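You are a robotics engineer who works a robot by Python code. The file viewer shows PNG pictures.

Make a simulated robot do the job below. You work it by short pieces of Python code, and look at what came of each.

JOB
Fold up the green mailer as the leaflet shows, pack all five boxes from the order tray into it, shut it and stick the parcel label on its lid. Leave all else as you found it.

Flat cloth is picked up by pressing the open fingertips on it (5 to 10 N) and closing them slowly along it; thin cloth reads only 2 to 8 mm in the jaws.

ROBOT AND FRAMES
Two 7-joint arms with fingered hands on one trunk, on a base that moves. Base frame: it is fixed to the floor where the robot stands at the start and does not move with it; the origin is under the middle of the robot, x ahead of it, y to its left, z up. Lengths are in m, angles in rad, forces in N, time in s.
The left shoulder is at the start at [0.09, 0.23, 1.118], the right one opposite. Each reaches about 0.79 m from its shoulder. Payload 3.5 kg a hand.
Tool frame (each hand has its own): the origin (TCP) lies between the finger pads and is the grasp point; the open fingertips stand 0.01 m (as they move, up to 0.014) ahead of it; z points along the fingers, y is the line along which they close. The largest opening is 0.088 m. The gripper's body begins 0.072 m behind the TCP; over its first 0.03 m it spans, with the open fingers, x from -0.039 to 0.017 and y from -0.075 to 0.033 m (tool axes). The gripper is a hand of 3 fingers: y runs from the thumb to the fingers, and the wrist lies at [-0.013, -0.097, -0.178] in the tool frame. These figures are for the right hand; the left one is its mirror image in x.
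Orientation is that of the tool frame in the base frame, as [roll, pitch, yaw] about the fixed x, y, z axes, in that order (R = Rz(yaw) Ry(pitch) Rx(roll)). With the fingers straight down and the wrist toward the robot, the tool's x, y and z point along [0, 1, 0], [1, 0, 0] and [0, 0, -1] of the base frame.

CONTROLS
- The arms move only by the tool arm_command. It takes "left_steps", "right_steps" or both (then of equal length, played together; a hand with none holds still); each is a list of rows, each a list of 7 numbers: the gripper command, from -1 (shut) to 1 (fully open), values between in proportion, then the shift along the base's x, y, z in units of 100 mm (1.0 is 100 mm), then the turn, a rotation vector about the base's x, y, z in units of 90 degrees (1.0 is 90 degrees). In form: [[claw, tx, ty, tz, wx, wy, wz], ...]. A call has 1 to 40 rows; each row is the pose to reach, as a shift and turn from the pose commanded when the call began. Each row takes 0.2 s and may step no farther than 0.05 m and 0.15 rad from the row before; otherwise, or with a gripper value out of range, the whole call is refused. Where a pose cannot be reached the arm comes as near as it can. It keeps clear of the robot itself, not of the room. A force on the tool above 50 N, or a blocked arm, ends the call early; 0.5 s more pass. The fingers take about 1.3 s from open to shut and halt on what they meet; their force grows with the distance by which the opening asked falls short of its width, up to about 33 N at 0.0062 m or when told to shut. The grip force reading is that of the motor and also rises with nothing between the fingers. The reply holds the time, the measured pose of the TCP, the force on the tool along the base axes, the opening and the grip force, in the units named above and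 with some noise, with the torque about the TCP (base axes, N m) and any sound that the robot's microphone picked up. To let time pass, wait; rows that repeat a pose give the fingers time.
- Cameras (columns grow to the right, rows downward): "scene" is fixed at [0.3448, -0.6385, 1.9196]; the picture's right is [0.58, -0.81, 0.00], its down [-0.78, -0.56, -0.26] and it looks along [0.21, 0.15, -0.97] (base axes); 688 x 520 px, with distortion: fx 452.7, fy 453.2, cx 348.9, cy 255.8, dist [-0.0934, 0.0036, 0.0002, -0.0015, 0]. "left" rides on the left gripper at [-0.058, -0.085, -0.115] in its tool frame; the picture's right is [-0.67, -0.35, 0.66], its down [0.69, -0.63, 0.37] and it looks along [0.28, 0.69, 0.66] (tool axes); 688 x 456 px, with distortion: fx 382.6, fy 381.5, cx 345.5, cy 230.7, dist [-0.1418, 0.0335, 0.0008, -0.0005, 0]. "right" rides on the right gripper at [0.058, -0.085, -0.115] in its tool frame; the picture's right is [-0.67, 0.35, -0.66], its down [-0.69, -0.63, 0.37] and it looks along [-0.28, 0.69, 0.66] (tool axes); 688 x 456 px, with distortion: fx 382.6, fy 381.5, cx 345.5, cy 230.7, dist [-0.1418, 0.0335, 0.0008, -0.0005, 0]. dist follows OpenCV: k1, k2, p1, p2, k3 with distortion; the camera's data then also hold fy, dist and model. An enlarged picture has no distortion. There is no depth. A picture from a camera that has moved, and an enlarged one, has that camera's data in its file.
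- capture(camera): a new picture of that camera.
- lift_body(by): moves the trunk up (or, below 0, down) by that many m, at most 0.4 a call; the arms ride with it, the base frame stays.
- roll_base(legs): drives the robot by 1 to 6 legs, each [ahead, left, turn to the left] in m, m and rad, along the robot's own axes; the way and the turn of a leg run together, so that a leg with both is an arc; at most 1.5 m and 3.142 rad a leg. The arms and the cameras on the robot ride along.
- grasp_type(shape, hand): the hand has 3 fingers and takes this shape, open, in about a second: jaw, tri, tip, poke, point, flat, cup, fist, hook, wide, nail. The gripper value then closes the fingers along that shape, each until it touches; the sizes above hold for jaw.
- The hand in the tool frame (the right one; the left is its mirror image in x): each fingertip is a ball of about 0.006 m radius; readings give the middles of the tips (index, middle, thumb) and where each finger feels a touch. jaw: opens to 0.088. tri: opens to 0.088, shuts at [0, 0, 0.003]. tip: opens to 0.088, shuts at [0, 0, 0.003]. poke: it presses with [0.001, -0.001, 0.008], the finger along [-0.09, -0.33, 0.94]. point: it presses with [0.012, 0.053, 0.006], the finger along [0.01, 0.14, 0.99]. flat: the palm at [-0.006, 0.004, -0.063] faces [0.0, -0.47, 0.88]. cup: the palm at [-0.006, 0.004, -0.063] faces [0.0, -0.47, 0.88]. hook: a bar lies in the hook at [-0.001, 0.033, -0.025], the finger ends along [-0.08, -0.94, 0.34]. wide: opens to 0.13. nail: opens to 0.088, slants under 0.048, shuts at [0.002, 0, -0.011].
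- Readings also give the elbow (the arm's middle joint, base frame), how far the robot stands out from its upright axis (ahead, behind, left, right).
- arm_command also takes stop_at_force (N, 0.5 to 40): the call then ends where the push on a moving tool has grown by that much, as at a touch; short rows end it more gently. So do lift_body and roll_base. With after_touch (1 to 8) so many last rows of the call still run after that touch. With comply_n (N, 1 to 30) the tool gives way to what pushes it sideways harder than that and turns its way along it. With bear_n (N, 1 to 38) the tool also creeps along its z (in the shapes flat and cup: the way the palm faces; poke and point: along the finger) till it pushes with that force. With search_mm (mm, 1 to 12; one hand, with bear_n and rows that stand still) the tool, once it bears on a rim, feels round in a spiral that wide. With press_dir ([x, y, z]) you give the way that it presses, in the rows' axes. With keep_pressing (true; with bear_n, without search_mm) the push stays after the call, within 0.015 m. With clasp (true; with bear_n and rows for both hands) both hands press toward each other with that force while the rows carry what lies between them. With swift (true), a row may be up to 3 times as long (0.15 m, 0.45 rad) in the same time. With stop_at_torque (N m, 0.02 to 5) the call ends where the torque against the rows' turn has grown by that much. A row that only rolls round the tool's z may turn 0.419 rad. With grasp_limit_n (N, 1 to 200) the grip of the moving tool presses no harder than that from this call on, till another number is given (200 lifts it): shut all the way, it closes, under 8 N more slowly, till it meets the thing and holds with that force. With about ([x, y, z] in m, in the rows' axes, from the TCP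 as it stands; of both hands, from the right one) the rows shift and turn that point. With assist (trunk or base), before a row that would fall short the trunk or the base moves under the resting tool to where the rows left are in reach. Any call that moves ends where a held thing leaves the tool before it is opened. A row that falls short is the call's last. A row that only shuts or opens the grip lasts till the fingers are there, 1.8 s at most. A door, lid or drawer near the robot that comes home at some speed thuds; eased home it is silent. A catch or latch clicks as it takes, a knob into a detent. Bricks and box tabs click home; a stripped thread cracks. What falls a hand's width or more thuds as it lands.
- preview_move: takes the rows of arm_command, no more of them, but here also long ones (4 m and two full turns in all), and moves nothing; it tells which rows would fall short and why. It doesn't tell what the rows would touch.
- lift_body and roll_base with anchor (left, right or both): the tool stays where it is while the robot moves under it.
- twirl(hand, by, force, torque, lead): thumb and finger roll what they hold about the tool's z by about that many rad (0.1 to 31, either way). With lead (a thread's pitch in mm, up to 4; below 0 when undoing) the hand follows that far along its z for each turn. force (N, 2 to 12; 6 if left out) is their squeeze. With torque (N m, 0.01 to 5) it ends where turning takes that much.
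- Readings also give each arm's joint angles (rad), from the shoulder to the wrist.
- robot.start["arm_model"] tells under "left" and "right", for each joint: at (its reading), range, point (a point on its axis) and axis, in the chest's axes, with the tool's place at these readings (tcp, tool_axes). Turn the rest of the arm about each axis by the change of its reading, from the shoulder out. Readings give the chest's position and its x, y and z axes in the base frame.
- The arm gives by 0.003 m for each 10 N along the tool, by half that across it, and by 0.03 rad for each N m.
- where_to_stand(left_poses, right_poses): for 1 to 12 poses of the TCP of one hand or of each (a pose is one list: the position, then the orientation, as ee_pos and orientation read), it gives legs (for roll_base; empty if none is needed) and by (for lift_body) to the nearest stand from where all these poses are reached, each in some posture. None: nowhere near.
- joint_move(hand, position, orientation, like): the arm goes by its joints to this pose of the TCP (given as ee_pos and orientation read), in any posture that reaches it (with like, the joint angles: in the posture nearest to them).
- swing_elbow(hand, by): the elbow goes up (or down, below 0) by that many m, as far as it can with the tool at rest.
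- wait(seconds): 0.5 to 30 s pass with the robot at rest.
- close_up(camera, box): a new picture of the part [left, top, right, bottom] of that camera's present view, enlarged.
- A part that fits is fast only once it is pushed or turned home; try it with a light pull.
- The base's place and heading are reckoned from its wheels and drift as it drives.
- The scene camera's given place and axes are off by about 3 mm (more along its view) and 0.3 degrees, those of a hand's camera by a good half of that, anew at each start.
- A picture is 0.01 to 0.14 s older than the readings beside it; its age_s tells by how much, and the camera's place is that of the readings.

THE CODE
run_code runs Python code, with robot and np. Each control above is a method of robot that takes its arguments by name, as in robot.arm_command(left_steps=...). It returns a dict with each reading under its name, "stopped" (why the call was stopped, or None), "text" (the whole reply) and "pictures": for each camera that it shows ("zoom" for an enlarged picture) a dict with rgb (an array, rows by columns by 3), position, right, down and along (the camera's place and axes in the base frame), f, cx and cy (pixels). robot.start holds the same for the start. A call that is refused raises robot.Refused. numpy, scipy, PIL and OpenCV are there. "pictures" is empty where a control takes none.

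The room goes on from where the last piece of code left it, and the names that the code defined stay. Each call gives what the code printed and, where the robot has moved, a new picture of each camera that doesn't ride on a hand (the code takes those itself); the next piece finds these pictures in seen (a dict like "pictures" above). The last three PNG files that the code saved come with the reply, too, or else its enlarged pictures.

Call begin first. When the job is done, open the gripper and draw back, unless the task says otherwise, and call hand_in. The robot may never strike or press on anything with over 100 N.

Request:
begin()

```text
The code runs in /workdir/runs/start0.
time_s: 0.0
left_ee_pos: [0.4931, -0.0364, 1.1482]
left_orientation: [-3.14, -0.001, 1.57]
left_wrist_force: [-0.3, -0.7, 0.1]
left_moment: [0.02, 0.0, -0.01]
left_width: 0.0874
left_gripper_force: 0.0
left_shape: jaw
left_fingertips: [[-0.0048, 0.0491, 0.0016], [0.0091, 0.0499, 0.0032], [0.0007, -0.0505, 0.0013]]
left_joint angles: [2.463, 0.717, -1.536, 1.628, -2.009, 1.714, -2.229]
left_elbow: [0.3169, 0.2551, 1.3194]
right_ee_pos: [0.293, -0.4072, 1.0181]
right_orientation: [-3.141, -0.001, 1.572]
right_wrist_force: [-0.3, -0.2, 0.0]
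right_moment: [0.02, 0.0, -0.02]
right_width: 0.0874
right_gripper_force: 0.1
right_shape: jaw
right_fingertips: [[0.0047, 0.0491, 0.0019], [-0.0094, 0.0494, 0.0027], [0.0007, -0.0501, 0.0009]]
right_joint angles: [-1.031, 1.257, 1.557, 2.473, 2.061, -1.405, 0.864]
right_elbow: [-0.0695, -0.5118, 1.1307]
trunk travel left (down, up): [-0.175, 0.28]
robot x, y, heading: [0.0022, 0.0039, 0.004]
stands out: [0.555, 0.23, 0.311, 0.583]
chest position: [0.0337, -0.0016, 1.0949]
chest axes: [[0.9783, 0.0003, -0.2071], [0.0, 1.0, 0.0016], [0.2071, -0.0015, 0.9783]]
at 0 s; pictures: scene
```

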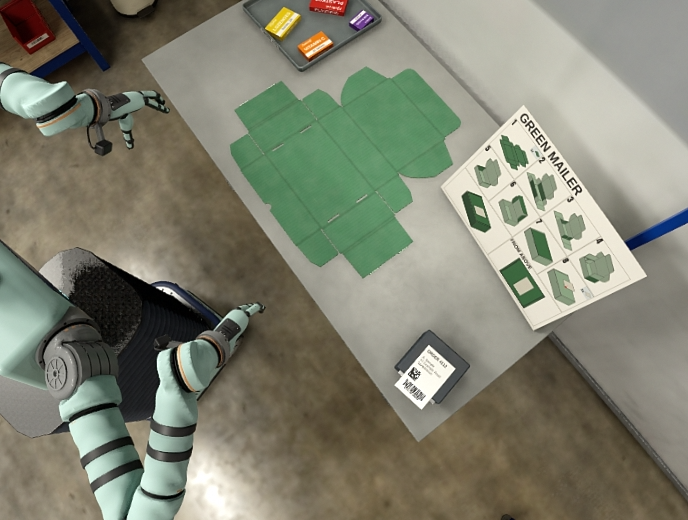

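```python
print(robot.start.keys())
print(robot.start['text'])
import json
print(robot.start['arm_model'])
from PIL import Image
def save(p,name):
    Image.fromarray(np.asarray(p['rgb']).astype(np.uint8)).save(name)
r=robot.close_up(camera='scene',box=[430,95,660,340])
print(r['text'])
z=r['pictures']['zoom']; print({k:(v if k!='rgb' else v.shape) for k,v in z.items()})
save(z,'a.png')
r=robot.close_up(camera='scene',box=[220,50,480,290]); save(r['pictures']['zoom'],'b.png')
r=robot.close_up(camera='scene',box=[230,0,400,90]); save(r['pictures']['zoom'],'c.png')
```

```text
dict_keys(['stopped', 'text', 'time_s', 'left_ee_pos', 'left_orientation', 'left_wrist_force', 'left_moment', 'left_width', 'left_gripper_force', 'left_shape', 'left_fingertips', 'left_joint angles', 'left_elbow', 'right_ee_pos', 'right_orientation', 'right_wrist_force', 'right_moment', 'right_width', 'right_gripper_force', 'right_shape', 'right_fingertips', 'right_joint angles', 'right_elbow', 'trunk travel left (down, up)', 'robot x, y, heading', 'stands out', 'chest position', 'chest axes', 'pictures', 'arm_model'])
time_s: 0.0
left_ee_pos: [0.4931, -0.0364, 1.1482]
left_orientation: [-3.14, -0.001, 1.57]
left_wrist_force: [-0.3, -0.7, 0.1]
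left_moment: [0.02, 0.0, -0.01]
left_width: 0.0874
left_gripper_force: 0.0
left_shape: jaw
left_fingertips: [[-0.0048, 0.0491, 0.0016], [0.0091, 0.0499, 0.0032], [0.0007, -0.0505, 0.0013]]
left_joint angles: [2.463, 0.717, -1.536, 1.628, -2.009, 1.714, -2.229]
left_elbow: [0.3169, 0.2551, 1.3194]
right_ee_pos: [0.293, -0.4072, 1.0181]
right_orientation: [-3.141, -0.001, 1.572]
right_wrist_force: [-0.3, -0.2, 0.0]
right_moment: [0.02, 0.0, -0.02]
right_width: 0.0874
right_gripper_force: 0.1
right_shape: jaw
right_fingertips: [[0.0047, 0.0491, 0.0019], [-0.0094, 0.0494, 0.0027], [0.0007, -0.0501, 0.0009]]
right_joint angles: [-1.031, 1.257, 1.557, 2.473, 2.061, -1.405, 0.864]
right_elbow: [-0.0695, -0.5118, 1.1307]
trunk travel left (down, up): [-0.175, 0.28]
robot x, y, heading: [0.0022, 0.0039, 0.004]
stands out: [0.555, 0.23, 0.311, 0.583]
chest position: [0.0337, -0.0016, 1.0949]
chest axes: [[0.9783, 0.0003, -0.2071], [0.0, 1.0, 0.0016], [0.2071, -0.0015, 0.9783]]
{'left': {'at': [2.46214, 0.71768, -1.53641, 1.62787, -2.00905, 1.71409, -2.22861], 'range': [[-1.15192, 2.96706], [-0.40143, 2.56563], [-2.56563, 2.56563], [0.03491, 2.51327], [-2.86234, 2.86234], [-2.86234, 2.86234], [-3.00197, 3.00197]], 'point': [[0.0374, 0.1747, 0.0005], [0.0498, 0.2317, 0.0343], [0.1016, 0.2478, 0.1066], [0.2289, 0.2574, 0.2768], [0.2635, 0.1712, 0.3007], [0.3014, -0.0195, 0.3023], [0.3429, -0.0196, 0.2663]], 'axis': [[0.0004, -0.9558, -0.294], [-0.7793, -0.1845, 0.5989], [-0.5727, -0.1785, -0.8001], [0.7876, 0.1512, -0.5974], [-0.1945, 0.9809, -0.0083], [0.0718, 0.5313, 0.8441], [-0.755, 0.0016, 0.6557]], 'slides': [False, False, False, False, False, False, False], 'tcp': [0.4332, -0.0326, 0.1486], 'tool_axes': [[0.0002, 1.0, -0.0022], [0.9781, 0.0002, 0.2083], [0.2083, -0.0022, -0.9781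]]}, 'right': {'at': [-1.03149, 1.25629, 1.55614, 2.47383, 2.06123, -1.40499, 0.86359], 'range': [[-1.15192, 2.96706], [-0.40143, 2.56563], [-2.56563, 2.56563], [0.03491, 2.51327], [-2.86234, 2.86234], [-2.86234, 2.86234], [-3.00197, 3.00197]], 'point': [[0.0373, -0.1713, 0.0011], [0.0201, -0.2358, 0.0104], [-0.0246, -0.3142, 0.0067], [-0.1085, -0.5096, 0.0142], [-0.0257, -0.4969, 0.061], [0.135, -0.4161, 0.1348], [0.1765, -0.4162, 0.0987]], 'axis': [[-0.001, -0.9549, 0.297], [-0.5152, 0.255, 0.8182], [-0.4949, -0.868, -0.0412], [-0.5049, 0.2487, 0.8266], [0.8265, 0.4154, 0.3799], [0.8094, -0.562, 0.1702], [0.7547, -0.0016, -0.6561]], 'slides': [False, False, False, False, False, False, False], 'tcp': [0.2667, -0.4038, -0.019], 'tool_axes': [[-0.0002, 1.0, -0.0027], [0.9782, 0.0007, 0.2079], [0.2079, -0.0026, -0.9781]]}}
1.98 times; it has an f, cx and cy of its own
{'position': array([ 0.3448, -0.6385,  1.9196]), 'right': array([ 0.5842, -0.8116,  0.    ]), 'down': array([-0.7844, -0.5645, -0.257 ]), 'along': array([ 0.2086,  0.1502, -0.9664]), 'f': 896.3, 'cx': -66.6, 'cy': 340.0, 'age_s': 0.104, 'rgb': (516, 688, 3)}
at 0 s; pictures: a.png, b.png, c.png
```

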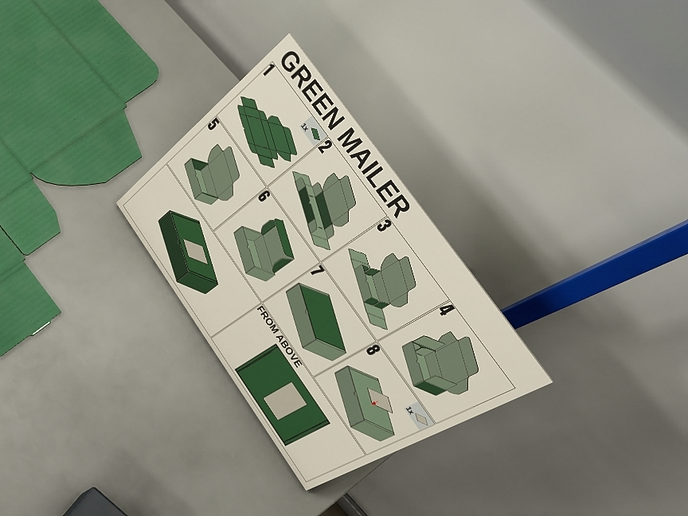

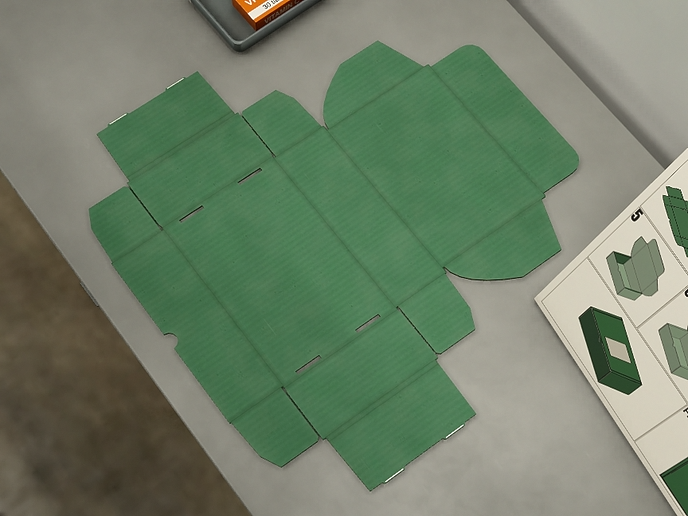

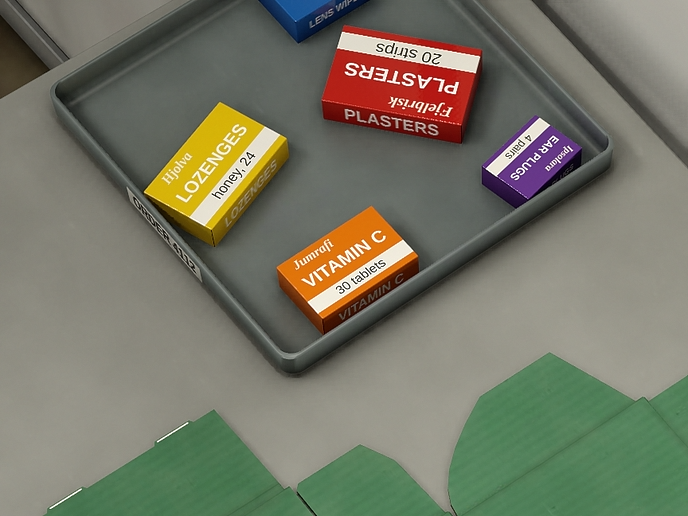

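```python
import cv2
def zoom(cam,box):
    r=robot.close_up(camera=cam,box=[int(round(b)) for b in box]); return r['pictures']['zoom']
def proj(p,P):
    P=np.atleast_2d(np.asarray(P,float))-np.asarray(p['position'])
    x=P@np.asarray(p['right']); y=P@np.asarray(p['down']); z=P@np.asarray(p['along'])
    x=x/z;y=y/z
    d=p.get('dist',None)
    if d is not None:
        k1,k2,p1,p2,k3=d; r2=x*x+y*y
        c=1+k1*r2+k2*r2*r2+k3*r2**3
        x,y=x*c+2*p1*x*y+p2*(r2+2*x*x), y*c+p1*(r2+2*y*y)+2*p2*x*y
    return np.stack([p['f']*x+p['cx'],p.get('fy',p['f'])*y+p['cy']],-1)
def ray(p,uv):
    uv=np.atleast_2d(np.asarray(uv,float))
    K=np.array([[p['f'],0,p['cx']],[0,p.get('fy',p['f']),p['cy']],[0,0,1.]])
    d=p.get('dist',None)
    n=cv2.undistortPoints(uv.reshape(-1,1,2),K,np.array(d if d is not None else [0,0,0,0,0.],float)).reshape(-1,2)
    D=n[:,:1]*np.asarray(p['right'])+n[:,1:]*np.asarray(p['down'])+np.asarray(p['along'])
    return D/np.linalg.norm(D,axis=1,keepdims=True)
def hit(p,uv,z):
    D=ray(p,uv); o=np.asarray(p['position'])
    return o+D*((z-o[2])/D[:,2])[:,None]
print({k:v for k,v in robot.start['pictures']['scene'].items() if k!='rgb'})
z0=z
# leaflet corners in the zoom picture
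src=np.array([[290,34],[552,381],[308,490],[118,206]],float)
dirs=ray(z0,src)
S=robot.start['pictures']['scene']
W,H=1500,1060
dst=np.array([[0,0],[W,0],[W,H],[0,H]],np.float32)
out=np.zeros((H,W,3),np.float32); wt=np.zeros((H,W),np.float32)
for cx in (480,550,610):
  for cy in (140,210,285):
    zz=zoom('scene',[cx-57,cy-43,cx+57,cy+43])
    uv=proj(zz,np.asarray(zz['position'])+dirs).astype(np.float32)
    M=cv2.getPerspectiveTransform(uv,dst)
    im=cv2.warpPerspective(zz['rgb'].astype(np.float32),M,(W,H),flags=cv2.INTER_CUBIC)
    m=np.ones(zz['rgb'].shape[:2],np.float32); m[:4]=0;m[-4:]=0;m[:,:4]=0;m[:,-4:]=0
    m=cv2.warpPerspective(m,M,(W,H))
    out+=im*m[...,None]; wt+=m
out=(out/np.maximum(wt,1e-3)[...,None]).clip(0,255).astype(np.uint8)
Image.fromarray(out).save('leaf.png')
```

```text
{'position': array([ 0.3448, -0.6385,  1.9196]), 'right': array([ 0.5842, -0.8116,  0.    ]), 'down': array([-0.7844, -0.5645, -0.257 ]), 'along': array([ 0.2086,  0.1502, -0.9664]), 'f': 452.7, 'cx': 348.9, 'cy': 255.8, 'fy': 453.2, 'dist': array([-0.0934,  0.0036,  0.0002, -0.0015,  0.    ]), 'model': 'radial', 'age_s': 0.104}
at 0 s; pictures: leaf.png
```

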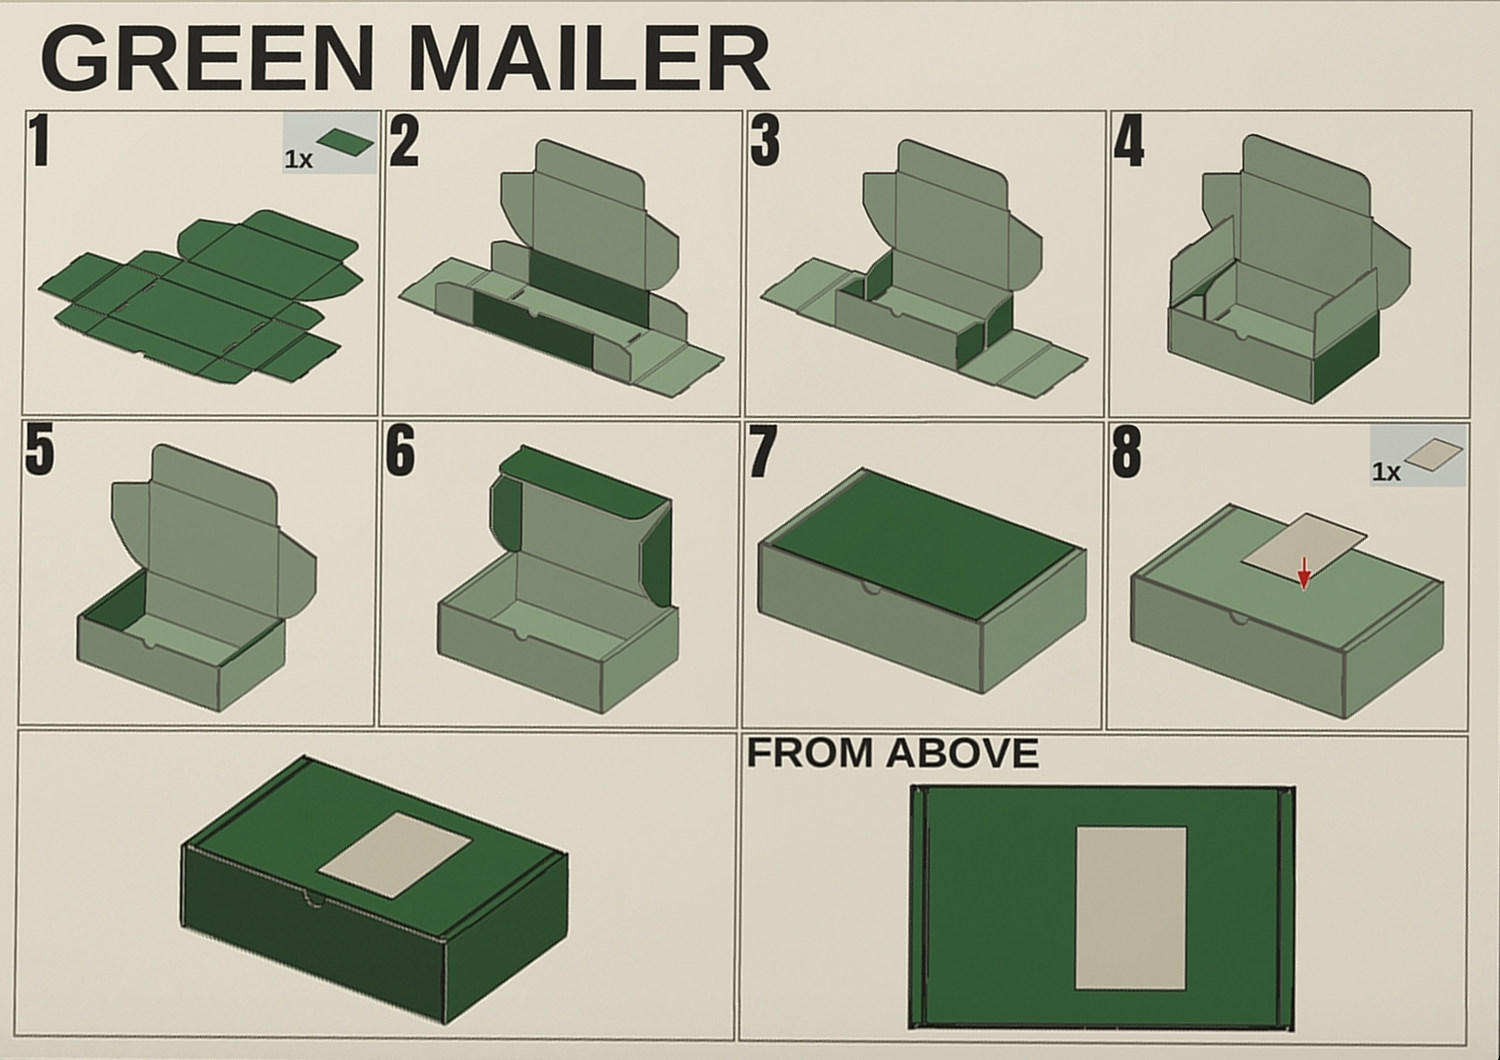

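```python
def cap(cam):
    r=robot.capture(camera=cam); return r['pictures'][cam]
L0=cap('left'); R0=cap('right')
save(L0,'a.png'); save(R0,'b.png')
for p in (L0,R0): print({k:v for k,v in p.items() if k!='rgb'})
save(zoom('scene',[370,315,500,430]),'c.png')
```

```text
{'position': array([ 0.4067, -0.0935,  1.2622]), 'right': array([-0.3499, -0.6693, -0.6554]), 'down': array([-0.6301,  0.6859, -0.3641]), 'along': array([ 0.6932,  0.2855, -0.6617]), 'f': 382.6, 'cx': 345.5, 'cy': 230.7, 'fy': 381.5, 'dist': array([-0.1418,  0.0335,  0.0008, -0.0005,  0.    ]), 'model': 'radial', 'age_s': 0.038}
{'position': array([ 0.2072, -0.3486,  1.1337]), 'right': array([ 0.3506, -0.6696,  0.6547]), 'down': array([-0.6294, -0.6862, -0.3648]), 'along': array([ 0.6935, -0.2842, -0.662 ]), 'f': 382.6, 'cx': 345.5, 'cy': 230.7, 'fy': 381.5, 'dist': array([-0.1418,  0.0335,  0.0008, -0.0005,  0.    ]), 'model': 'radial', 'age_s': 0.034}
at 0 s; pictures: a.png, b.png, c.png
```

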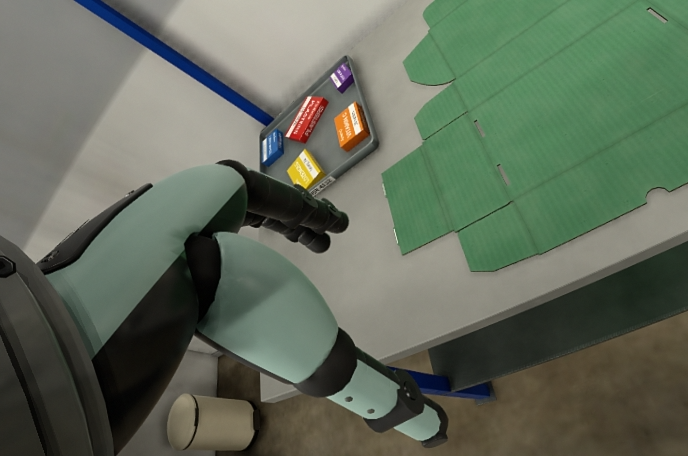

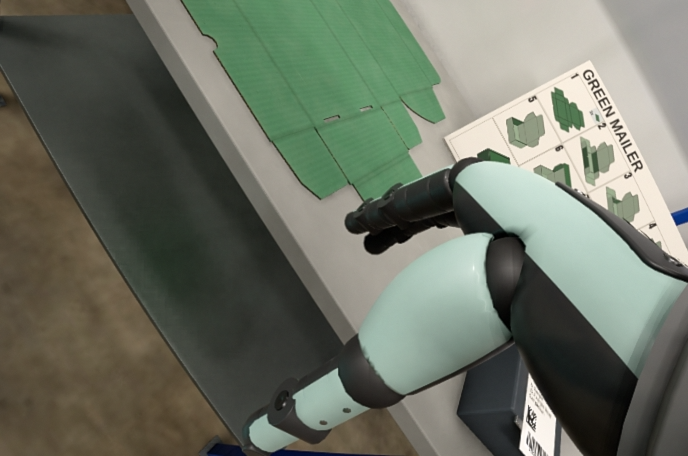

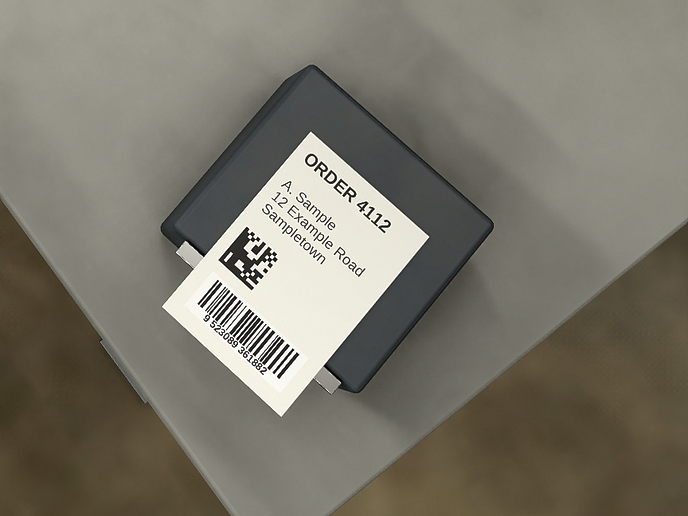

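```python
def tri(obs):
    A=np.zeros((3,3));b=np.zeros(3)
    for p,uv in obs:
        d=ray(p,uv)[0];M=np.eye(3)-np.outer(d,d);A+=M;b+=M@np.asarray(p['position'])
    X=np.linalg.solve(A,b)
    return X,[np.round(proj(p,X)[0]-uv,1) for p,uv in obs]
np.set_printoptions(precision=4,suppress=True,linewidth=160)
zb=zoom('scene',[220,50,480,290])
print(tri([(zb,(98,133)),(L0,(403,255))]))
print(tri([(zb,(198,72)),(L0,(382,174))]))
print(tri([(zb,(111,262)),(L0,(541,254))]))
print(tri([(zb,(281,467)),(R0,(322,199))]))
print(tri([(zb,(308,363)),(R0,(333,118)),(L0,(657,16))]))
def ortho(p,z,x0,x1,y0,y1,res=0.001):
    # image: up = +x, left = +y
    xs=np.arange(x1,x0,-res);ys=np.arange(y1,y0,-res)
    X,Y=np.meshgrid(xs,ys,indexing='ij')
    P=np.stack([X.ravel(),Y.ravel(),np.full(X.size,z)],-1)
    uv=proj(p,P).astype(np.float32).reshape(X.shape+(2,))
    front=((P-np.asarray(p['position']))@np.asarray(p['along'])>0.02).reshape(X.shape)
    uv[~front]=-10
    im=cv2.remap(np.asarray(p['rgb']).astype(np.uint8),uv[...,0],uv[...,1],cv2.INTER_CUBIC)
    h,w=p['rgb'].shape[:2]
    m=(uv[...,0]>2)&(uv[...,0]<w-3)&(uv[...,1]>2)&(uv[...,1]<h-3)
    return im,m
def grid(im,x0,x1,y0,y1,res,step=0.05):
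    im=np.ascontiguousarray(im)
    for x in np.arange(np.ceil(x0/step)*step,x1,step):
        r=int(round((x1-x)/res)); cv2.line(im,(0,r),(14,r),(255,255,0),1); cv2.putText(im,'%.2f'%x,(16,r+4),0,0.4,(255,255,0),1)
        for y in np.arange(np.ceil(y0/step)*step,y1,step):
            c=int(round((y1-y)/res)); cv2.drawMarker(im,(c,r),(255,255,0),cv2.MARKER_CROSS,5,1)
    for y in np.arange(np.ceil(y0/step)*step,y1,step):
        c=int(round((y1-y)/res)); cv2.line(im,(c,0),(c,10),(255,255,0),1); cv2.putText(im,'%.2f'%y,(c-16,22),0,0.4,(255,255,0),1)
    return im
```

```text
(array([0.7347, 0.031 , 0.8329]), [array([-0.2, -0.6]), array([0.5, 0. ])])
(array([ 0.881 , -0.02  ,  0.8385]), [array([-0.6, -1.6]), array([ 1.3, -0. ])])
(array([ 0.5992, -0.1039,  0.8402]), [array([-0.2,  1.2]), array([-1.3, -0.6])])
(array([ 0.5141, -0.4297,  0.8475]), [array([-1. , -1.9]), array([0.6, 2.1])])
(array([ 0.6545, -0.3796,  0.862 ]), [array([  8.1, -18.1]), array([12.2, -8.7]), array([30.4, 23.1])])
at 0 s; pictures: 017_zoom.png
```

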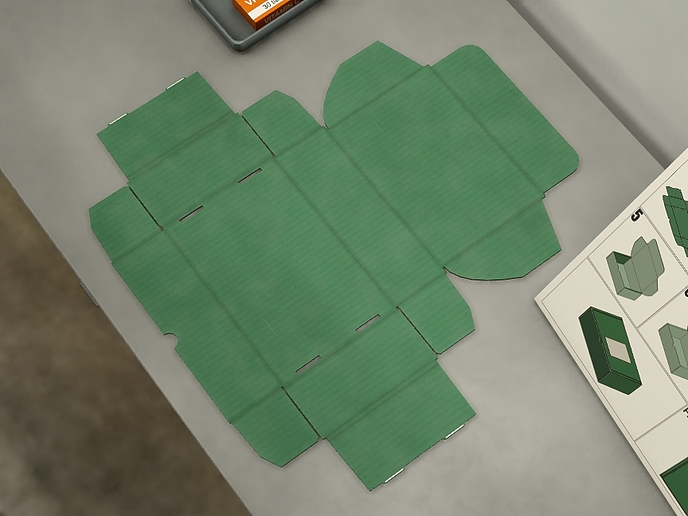

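```python
def mosaic(pics,z,x0,x1,y0,y1,res):
    acc=None
    for p in pics:
        im,m=ortho(p,z,x0,x1,y0,y1,res)
        if acc is None: acc=np.zeros(im.shape,np.float32);w=np.zeros(m.shape,np.float32)
        acc+=im*m[...,None];w+=m
    return (acc/np.maximum(w,1e-6)[...,None]).astype(np.uint8)
tiles=[]
for cx in range(200,640,140):
  for cy in range(55,480,105):
    tiles.append(zoom('scene',[cx-75,max(cy-56,0),cx+75,cy+57]))
B=(0.2,1.35,-1.0,0.4)
im=mosaic(tiles,0.838,*B,0.001)
Image.fromarray(grid(im,*B,0.001,0.1)).save('a.png')
```

```text
Traceback (most recent call last):
  File "code5", line 11, in <module>
    tiles.append(zoom('scene',[cx-75,max(cy-56,0),cx+75,cy+57]))
                 ~~~~^^^^^^^^^^^^^^^^^^^^^^^^^^^^^^^^^^^^^^^^^^
  File "code2", line 3, in zoom
    r=robot.close_up(camera=cam,box=[int(round(b)) for b in box]); return r['pictures']['zoom']
Refused: 532 is not a number from 0 to 520
at 0 s; pictures: 019_zoom.png, 020_zoom.png, 021_zoom.png
```

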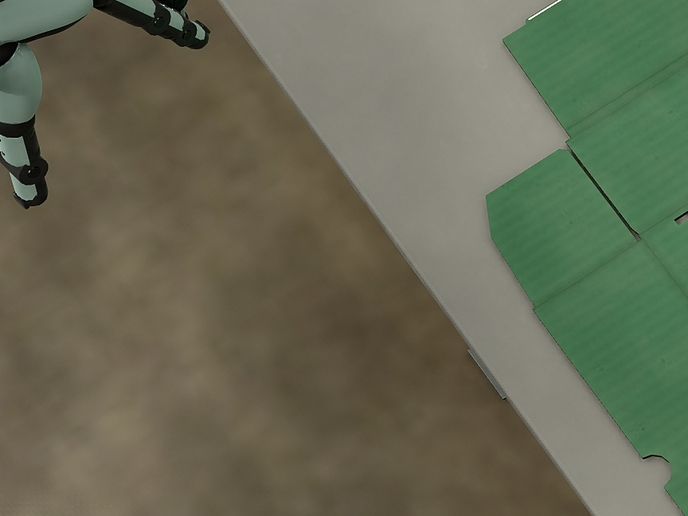

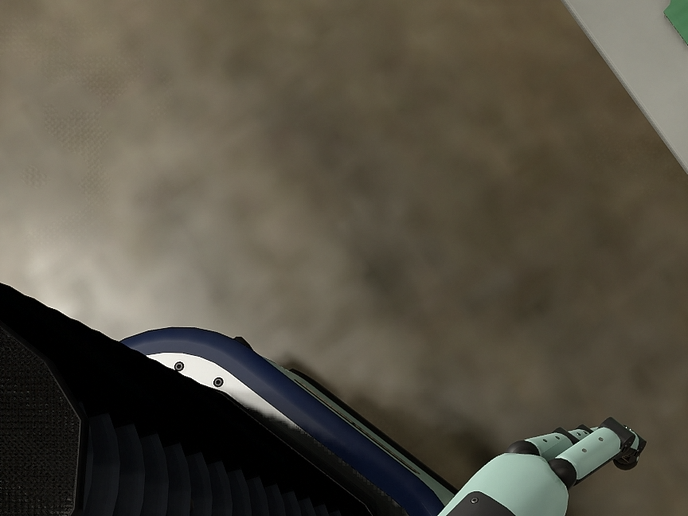

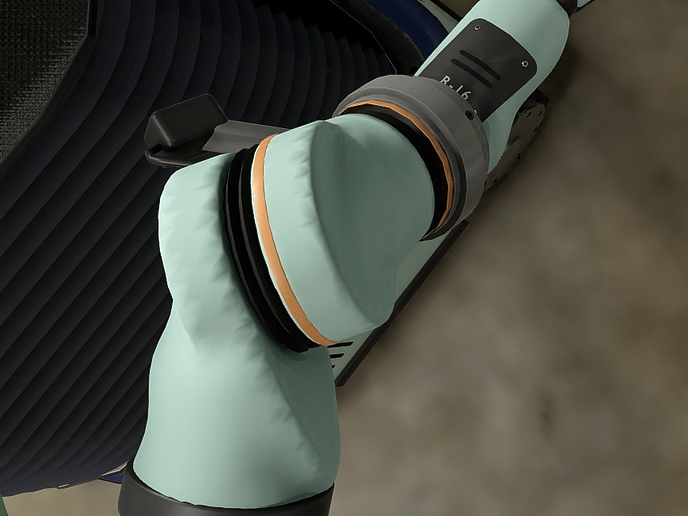

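```python
tiles=[]
for cx in range(200,640,140):
  for cy in range(57,400,101):
    tiles.append(zoom('scene',[cx-75,max(cy-56,0),min(cx+75,688),cy+57]))
tiles.append(zoom('scene',[370,370,520,483]))
B=(0.2,1.35,-1.0,0.4)
im=mosaic(tiles,0.838,*B,0.001)
Image.fromarray(grid(im,*B,0.001,0.1)).save('a.png')
```

```text
at 0 s; pictures: a.png
```

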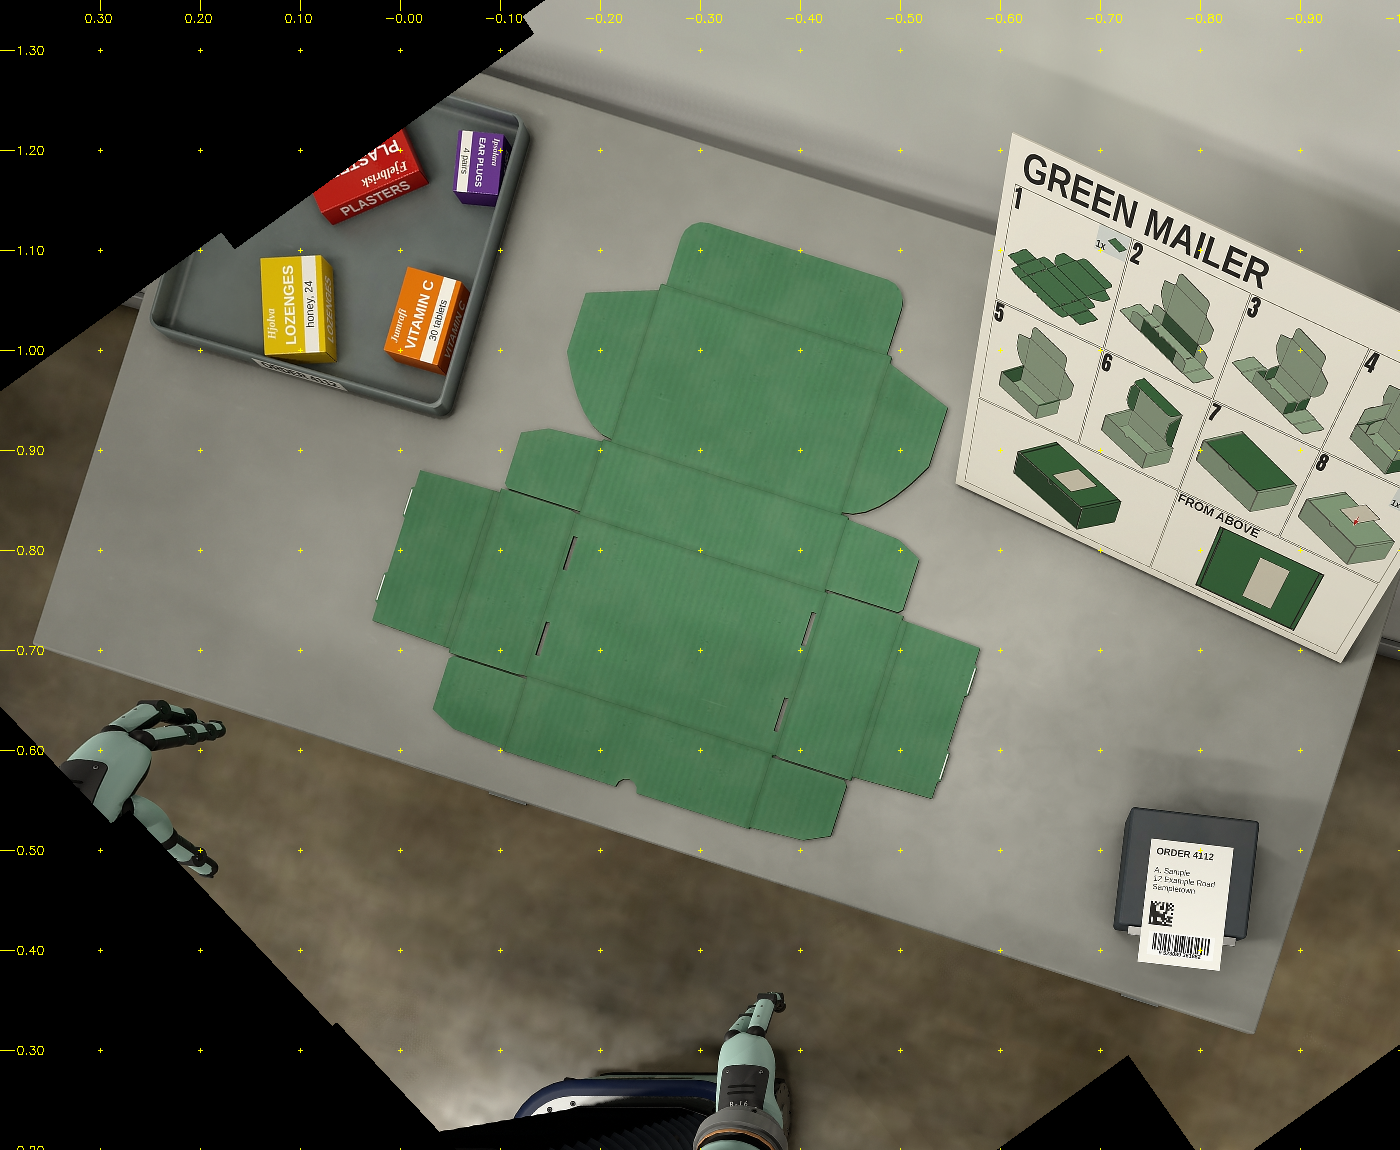

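```python
from scipy.spatial.transform import Rotation as Rot
TH=np.radians(-17.7)
RW=Rot.from_euler('z',TH).as_matrix()   # work axes in base frame
def toW(p):
    q=dict(p)
    for k in ('position','right','down','along'): q[k]=RW.T@np.asarray(p[k])
    return q
t2=[]
for cx in (270,350,430):
  for cy in (95,155,215,255):
    t2.append(toW(zoom('scene',[cx-57,cy-43,cx+57,cy+43])))
B=(0.54,1.2,-0.38,0.29)
im=mosaic(t2,0.838,*B,0.0005)
Image.fromarray(grid(im,*B,0.0005,0.05)).save('a.png')
save(zoom('right',[170,20,460,215]),'b.png')
save(zoom('left',[370,20,688,290]),'c.png')
```

```text
at 0 s; pictures: a.png, b.png, c.png
```

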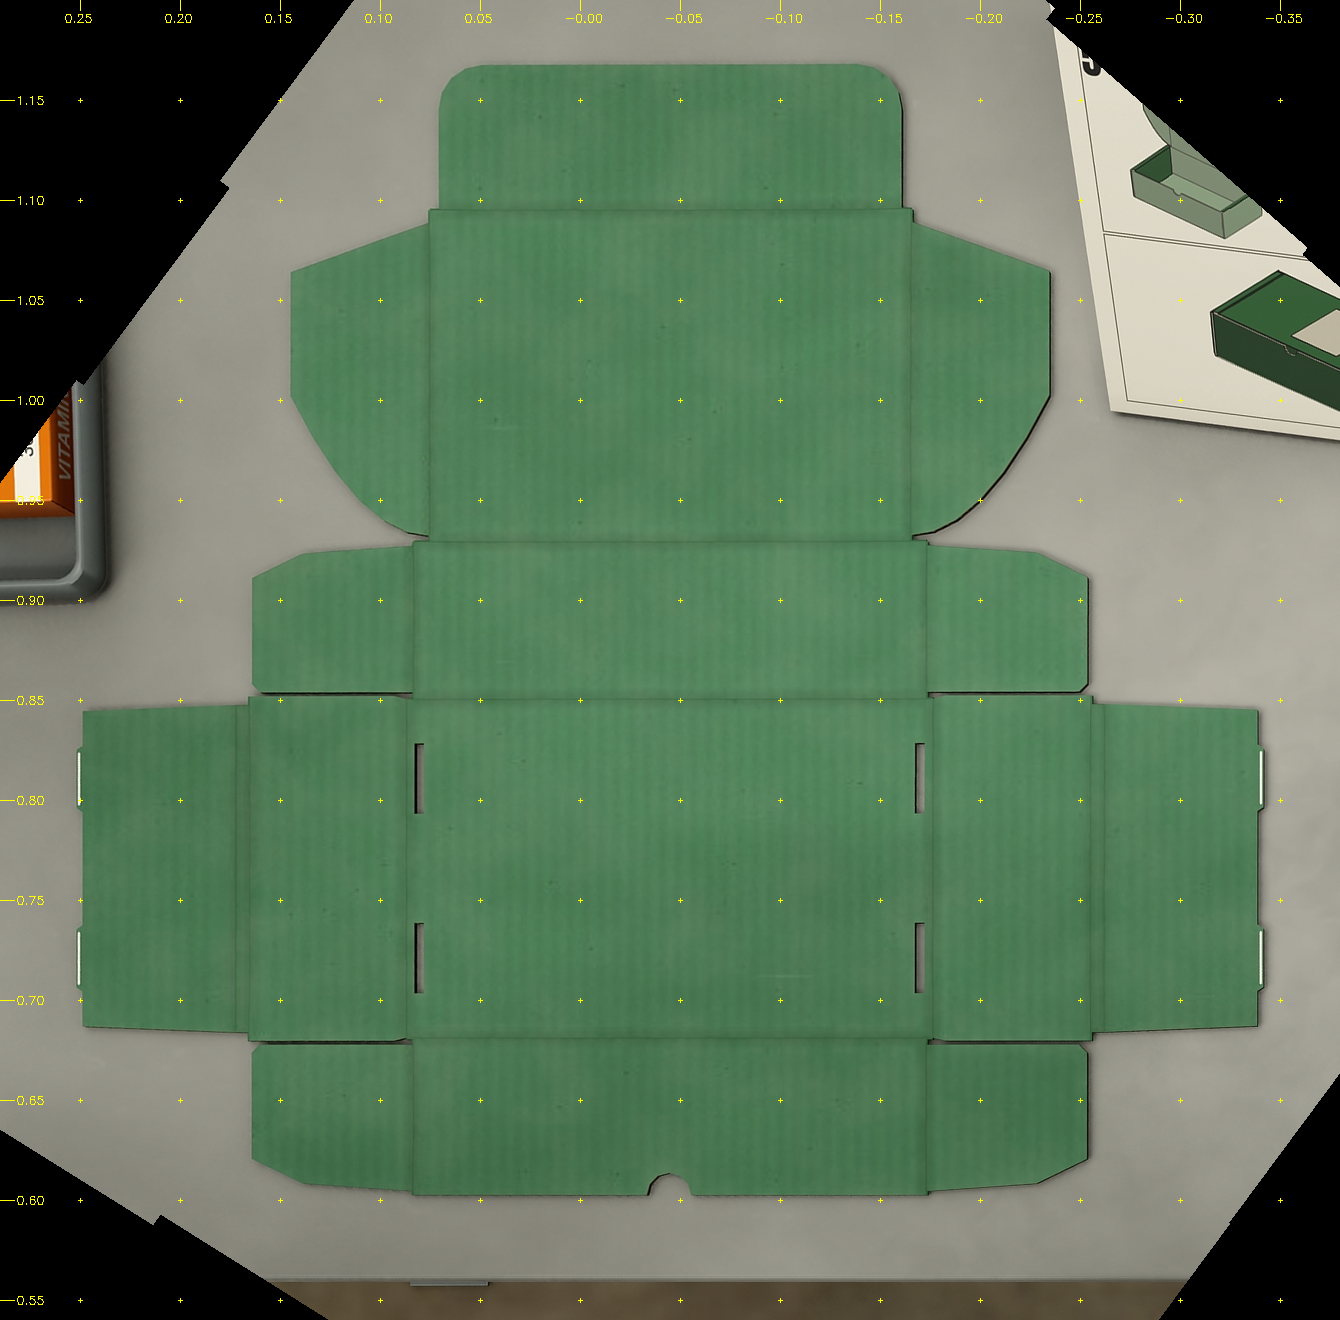

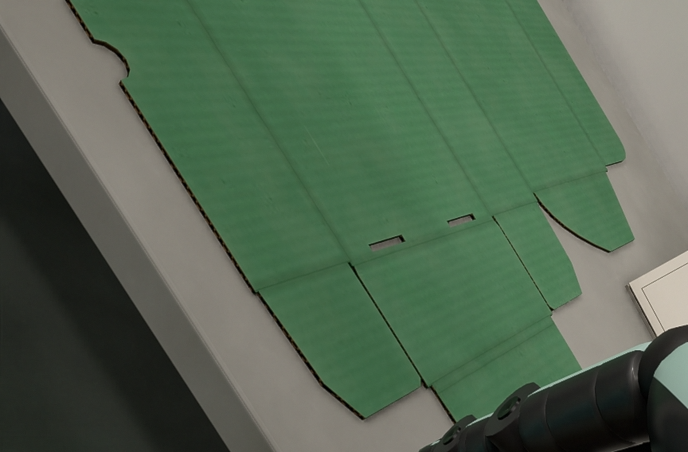

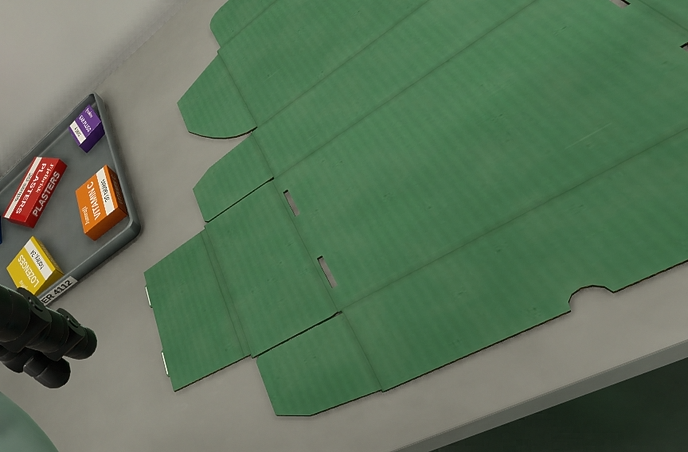

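```python
r=robot.roll_base(legs=[[0,0,TH-0.004],[0.23,-0.049,0]])
print(r['text'])
```

```text
time_s: 3.4
left_ee_pos: [0.6666, -0.2942, 1.1488]
left_orientation: [-3.139, -0.001, 1.27]
left_wrist_force: [0.8, 0.0, 0.6]
left_moment: [-0.02, 0.0, 0.03]
left_width: 0.0874
left_gripper_force: 0.1
left_shape: jaw
left_fingertips: [[-0.0048, 0.0491, 0.0016], [0.0091, 0.0499, 0.0032], [0.0007, -0.0505, 0.0013]]
left_joint angles: [2.463, 0.717, -1.536, 1.628, -2.007, 1.716, -2.231]
left_elbow: [0.5863, 0.0341, 1.3192]
right_ee_pos: [0.368, -0.5905, 1.0185]
right_orientation: [-3.14, -0.004, 1.272]
right_wrist_force: [0.2, 0.0, -0.1]
right_moment: [0.02, 0.01, 0.02]
right_width: 0.0875
right_gripper_force: 0.1
right_shape: jaw
right_fingertips: [[0.0047, 0.0491, 0.0019], [-0.0094, 0.0494, 0.0027], [0.0007, -0.0501, 0.0009]]
right_joint angles: [-1.031, 1.253, 1.557, 2.475, 2.065, -1.407, 0.862]
right_elbow: [-0.0089, -0.5817, 1.1287]
trunk travel left (down, up): [-0.175, 0.28]
robot x, y, heading: [0.2081, -0.1141, -0.303]
stands out: [0.555, 0.263, 0.311, 0.583]
chest position: [0.2409, -0.1261, 1.095]
chest axes: [[0.9344, -0.2899, -0.2071], [0.2966, 0.955, 0.0014], [0.1973, -0.0627, 0.9783]]
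at 3 s; pictures: scene
```

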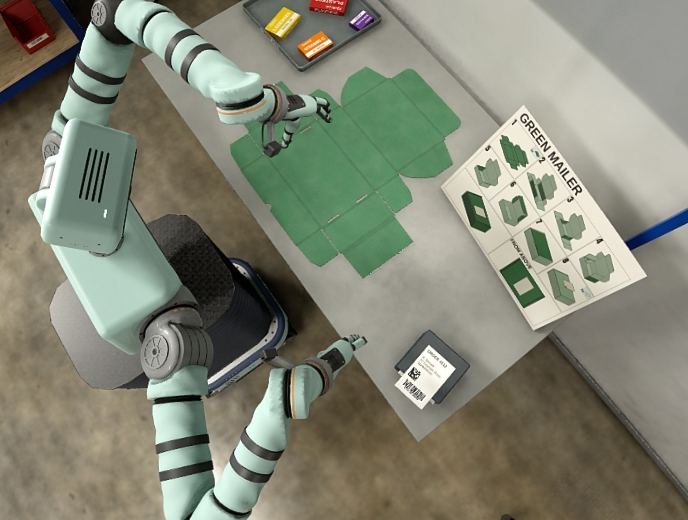

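```python
from scipy.spatial.transform import Slerp
ST={'r':r}
def meas(h,r=None):
    r=r or ST['r']
    return RW.T@np.array(r[h+'_ee_pos']), RW.T@Rot.from_euler('xyz',r[h+'_orientation']).as_matrix()
CMD={h:meas(h) for h in ('left','right')}
GR={'left':1.0,'right':1.0}
def rz(d): return Rot.from_euler('z',d,degrees=True).as_matrix()
def ry(d): return Rot.from_euler('y',d,degrees=True).as_matrix()
def rx(d): return Rot.from_euler('x',d,degrees=True).as_matrix()
DOWN=np.array([[0,1,0],[1,0,0],[0,0,-1.]])
def ang(A,B): return np.linalg.norm(Rot.from_matrix(A@B.T).as_rotvec())
def status(r=None,hands=('left','right')):
    r=r or ST['r']
    for h in hands:
        p,R=meas(h,r)
        print(f"{h[0].upper()} p={p} dcmd={np.round((p-CMD[h][0])*1000,1)}mm/{np.degrees(ang(R,CMD[h][1])):.1f}d z={np.round(R[:,2],2)} y={np.round(R[:,1],2)} F={np.round(RW.T@np.array(r[h+'_wrist_force']),1)} w={r[h+'_width']} gf={r[h+'_gripper_force']} q={np.round(r[h+'_joint angles'],2)}")
def extra(r):
    known=('time_s','left_','right_','trunk travel','robot x','stands out','chest ')
    for l in r['text'].split('\n'):
        if l.strip() and (not l.startswith(known) or 'touch' in l): print('  >>',l)
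def upd(r,sync=()):
    ST['r']=r
    for h in sync: CMD[h]=meas(h)
    extra(r); return r
def interp(a,b,t):
    rv=Rot.from_matrix(b[1]@a[1].T).as_rotvec()
    return a[0]+(b[0]-a[0])*t, Rot.from_rotvec(rv*t).as_matrix()@a[1]
def plan(L,R,step,astep):
    # waypoints: (p,R,grip) ; None entries keep the last
    W={'left':L,'right':R}; W={h:(w if isinstance(w,list) else [w]) for h,w in W.items() if w is not None}
    n=max(len(w) for w in W.values())
    cur={h:(CMD[h][0],CMD[h][1],GR[h]) for h in W}; out={h:[] for h in W}
    for i in range(n):
        nx={}
        for h,w in W.items():
            t=w[i] if i<len(w) and w[i] is not None else (None,None,None)
            t=tuple(t)+(None,)*(3-len(t))
            nx[h]=(cur[h][0] if t[0] is None else np.array(t[0],float), cur[h][1] if t[1] is None else t[1], cur[h][2] if t[2] is None else t[2])
        k=max(max(1,int(np.ceil(np.linalg.norm(nx[h][0]-cur[h][0])/step-1e-6)),int(np.ceil(ang(nx[h][1],cur[h][1])/astep-1e-6))) for h in W)
        for h in W:
            for j in range(1,k+1):
                p,Rm=interp(cur[h],nx[h],j/k); out[h].append((p,Rm,cur[h][2]+(nx[h][2]-cur[h][2])*j/k))
        cur=nx
    return out
def rows(h,seq):
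    p0,R0=CMD[h]
    return [[float(np.clip(g,-1,1))]+list(map(float,RW@(p-p0)*10))+list(map(float,RW@Rot.from_matrix(Rm@R0.T).as_rotvec()/(np.pi/2))) for p,Rm,g in seq]
def go(L=None,R=None,step=0.03,astep=0.12,quiet=False,**kw):
    out=plan(L,R,step,astep); n=len(next(iter(out.values())))
    for s in range(0,n,40):
        args={h+'_steps':rows(h,q[s:s+40]) for h,q in out.items()}
        r=robot.arm_command(**args,**kw); upd(r)
        for h,q in out.items():
            p,Rm,g=q[s:s+40][-1]; GR[h]=g
            if r['stopped'] or 'bear_n' in kw or 'comply_n' in kw: CMD[h]=meas(h)
            else:
                CMD[h]=(p,Rm); m=meas(h)
                if np.linalg.norm(m[0]-p)>0.008 or ang(m[1],Rm)>0.08:
                    print('  !! off target',h,m[0]-p,ang(m[1],Rm))
        if r['stopped']: print('  STOPPED:',r['stopped']); break
    if not quiet: status(hands=tuple(out))
    return r
def prev(L=None,R=None):
    out=plan(L,R,0.2,0.6)
    r=robot.preview_move(**{h+'_steps':rows(h,q) for h,q in out.items()}); print(r['text']); return r
def shape(h,s):
    r=upd(robot.grasp_type(shape=s,hand=h)); GR[h]=1.0; print(h,s,r[h+'_fingertips'],r[h+'_width']); return r
def wait(s=0.5):
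    return upd(robot.wait(seconds=s))
def capW(cam): return toW(cap(cam))
def zoomW(cam,box): return toW(zoom(cam,box))
def G(w): return w/0.088*2-1
status()
shape('left','nail')
for w in (0.06,0.048,0.04,0.03,0.02,0.01,0.0):
    r=go(L=(None,None,G(w)),quiet=True); print(w,r['left_width'],r['left_fingertips'])
r=go(L=(None,None,G(0.04)))
save(cap('left'),'a.png'); save(zoom('scene',[255,70,355,165]),'b.png')
```

```text
L p=[ 0.7245 -0.0776  1.1488] dcmd=[0. 0. 0.]mm/0.0d z=[-0.  0. -1.] y=[ 1.    0.01 -0.  ] F=[0.8 0.2 0.6] w=0.0874 gf=0.1 q=[ 2.46  0.72 -1.54  1.63 -2.01  1.72 -2.23]
R p=[ 0.5301 -0.4507  1.0185] dcmd=[0. 0. 0.]mm/0.0d z=[-0.  0. -1.] y=[ 1.    0.01 -0.  ] F=[ 0.2  0.1 -0.1] w=0.0875 gf=0.1 q=[-1.03  1.25  1.56  2.48  2.06 -1.41  0.86]
left nail [[0.0, 0.048, 0.0015], [0.008, -0.0028, -0.0363], [0.0007, -0.0505, 0.0013]] 0.0863
  >> left joints allow a turn about the tool's z of: [0.698, -1.396]
0.06 0.06 [[0.0008, 0.0363, -0.0034], [0.0082, -0.0032, -0.039], [-0.0004, -0.0375, -0.0049]]
  >> left joints allow a turn about the tool's z of: [0.698, -1.396]
0.048 0.0472 [[0.0004, 0.0275, -0.0098], [0.0066, -0.0028, -0.039], [0.0001, -0.0299, -0.0106]]
  >> left joints allow a turn about the tool's z of: [0.698, -1.396]
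0.04 0.0402 [[-0.0009, 0.0257, -0.0098], [0.008, -0.003, -0.0388], [-0.0001, -0.0268, -0.0105]]
  >> left joints allow a turn about the tool's z of: [0.698, -1.396]
0.03 0.0307 [[-0.0005, 0.0207, -0.0105], [0.008, -0.003, -0.0388], [-0.0007, -0.023, -0.0112]]
  >> left joints allow a turn about the tool's z of: [0.698, -1.396]
0.02 0.0182 [[-0.0012, 0.014, -0.0116], [0.0074, -0.0037, -0.0401], [-0.0023, -0.0151, -0.0121]]
  >> left joints allow a turn about the tool's z of: [0.698, -1.396]
0.01 0.0083 [[-0.0024, 0.011, -0.011], [0.0074, -0.0037, -0.0401], [-0.0023, -0.0103, -0.0123]]
  >> left joints allow a turn about the tool's z of: [0.698, -1.396]
0.0 0.0 [[-0.0029, 0.004, -0.0095], [0.0078, -0.0031, -0.0414], [-0.0022, -0.0052, -0.0118]]
  >> left joints allow a turn about the tool's z of: [0.698, -1.396]
L p=[ 0.7249 -0.0779  1.1482] dcmd=[ 0.4 -0.3 -0.6]mm/0.0d z=[-0.  0. -1.] y=[ 1.    0.01 -0.  ] F=[ 1.2  0.5 -0.7] w=0.0395 gf=0.1 q=[ 2.47  0.72 -1.54  1.63 -2.    1.72 -2.23]
at 14 s; pictures: scene, a.png, b.png
```

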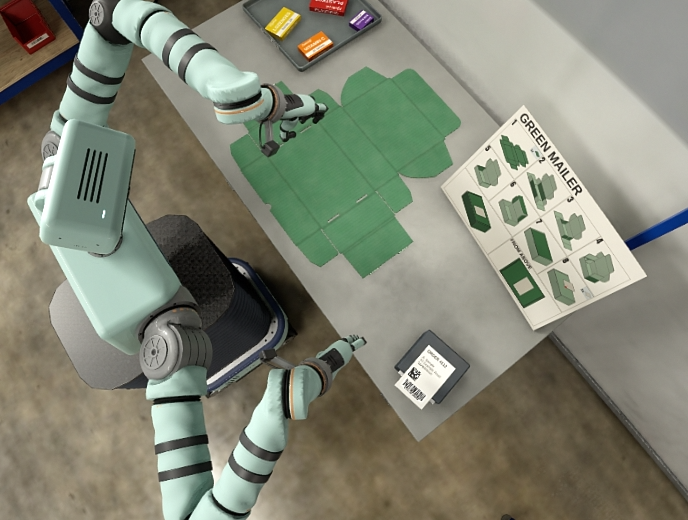

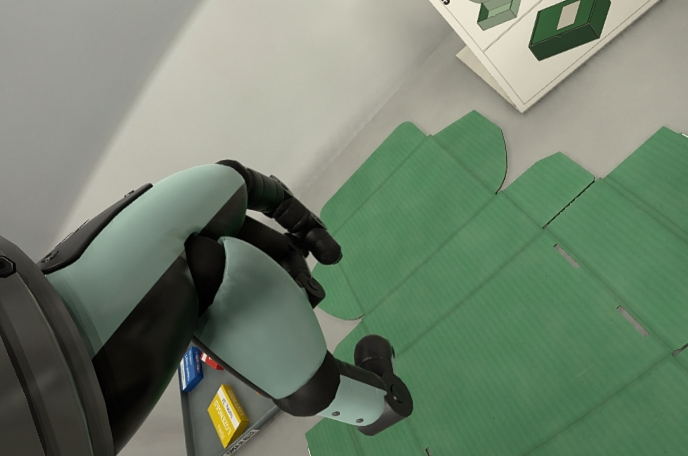

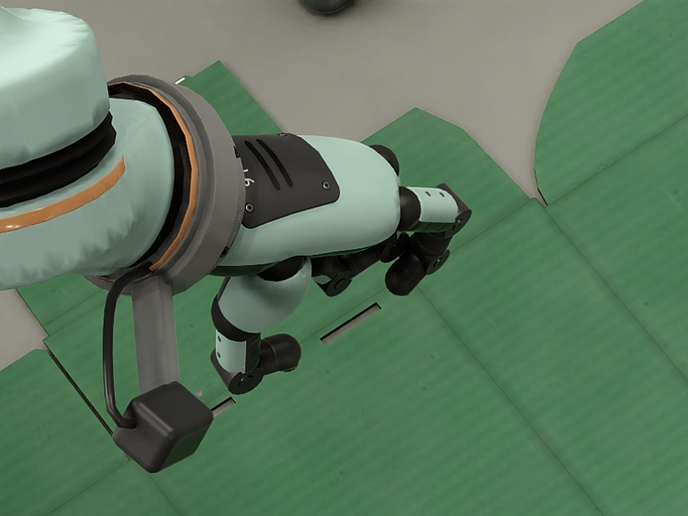

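```python
def extra(r):
    known=('time_s','left_','right_','trunk travel','robot x','stands out','chest ','left joints allow','right joints allow')
    for l in r['text'].split('\n'):
        if l.strip() and (not l.startswith(known) or 'touch' in l): print('  >>',l)
shape('left','jaw')
for w in (0.07,0.05,0.03,0.015,0.0):
    r=go(L=(None,None,G(w)),quiet=True); print(w,r['left_width'],r['left_fingertips'])
p=capW('left')
B=(0.54,1.2,-0.38,0.29)
im,m=ortho(p,0.838,*B,0.001); im0=mosaic(t2,0.838,*B,0.001)
Image.fromarray(grid(((im.astype(int)+im0)//2).astype(np.uint8),*B,0.001,0.05)).save('a.png')
prev(L=([0.76,0.02,0.87],DOWN))
prev(L=([0.76,0.02,0.87],rz(-45)@DOWN))
prev(L=([0.76,0.02,0.87],rz(-90)@DOWN))
```

```text
left jaw [[-0.0051, 0.0479, 0.0032], [0.0088, 0.0457, 0.0036], [-0.0009, -0.0494, 0.0024]] 0.0804
0.07 0.0741 [[-0.0052, 0.0397, 0.005], [0.0083, 0.0411, 0.0022], [0.0001, -0.0404, 0.003]]
0.05 0.0494 [[-0.0049, 0.0302, 0.0039], [0.0092, 0.0311, 0.0032], [0.0001, -0.0307, 0.0027]]
0.03 0.0297 [[-0.005, 0.0194, 0.0033], [0.009, 0.0208, 0.0026], [-0.0006, -0.0202, 0.0027]]
0.015 0.0128 [[-0.0053, 0.0083, 0.0028], [0.0092, 0.0118, 0.0028], [-0.0003, -0.0055, -0.0002]]
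0.0 0.0003 [[-0.0056, 0.0021, 0.0032], [0.0071, 0.0028, 0.0023], [0.0013, 0.0012, 0.0013]]
every row is in reach
left fingertips at the last pose, as now bent (base frame): [[0.73, -0.217, 0.868], [0.734, -0.206, 0.869], [0.732, -0.211, 0.87]]
every row is in reach
left fingertips at the last pose, as now bent (base frame): [[0.726, -0.216, 0.868], [0.737, -0.21, 0.869], [0.732, -0.213, 0.87]]
left hand would fall short: row 2, 3 (row 2: joint 7 at its end (1 is at the shoulder); short by 0.012 m and 0.07 rad; another posture of the arm reaches the last pose; with assist the robot looks for a place from which the rows are in reach)
left fingertips at the last pose, as now bent (base frame): [[0.725, -0.212, 0.868], [0.736, -0.216, 0.869], [0.73, -0.214, 0.87]]
at 21 s; pictures: scene, a.png
```

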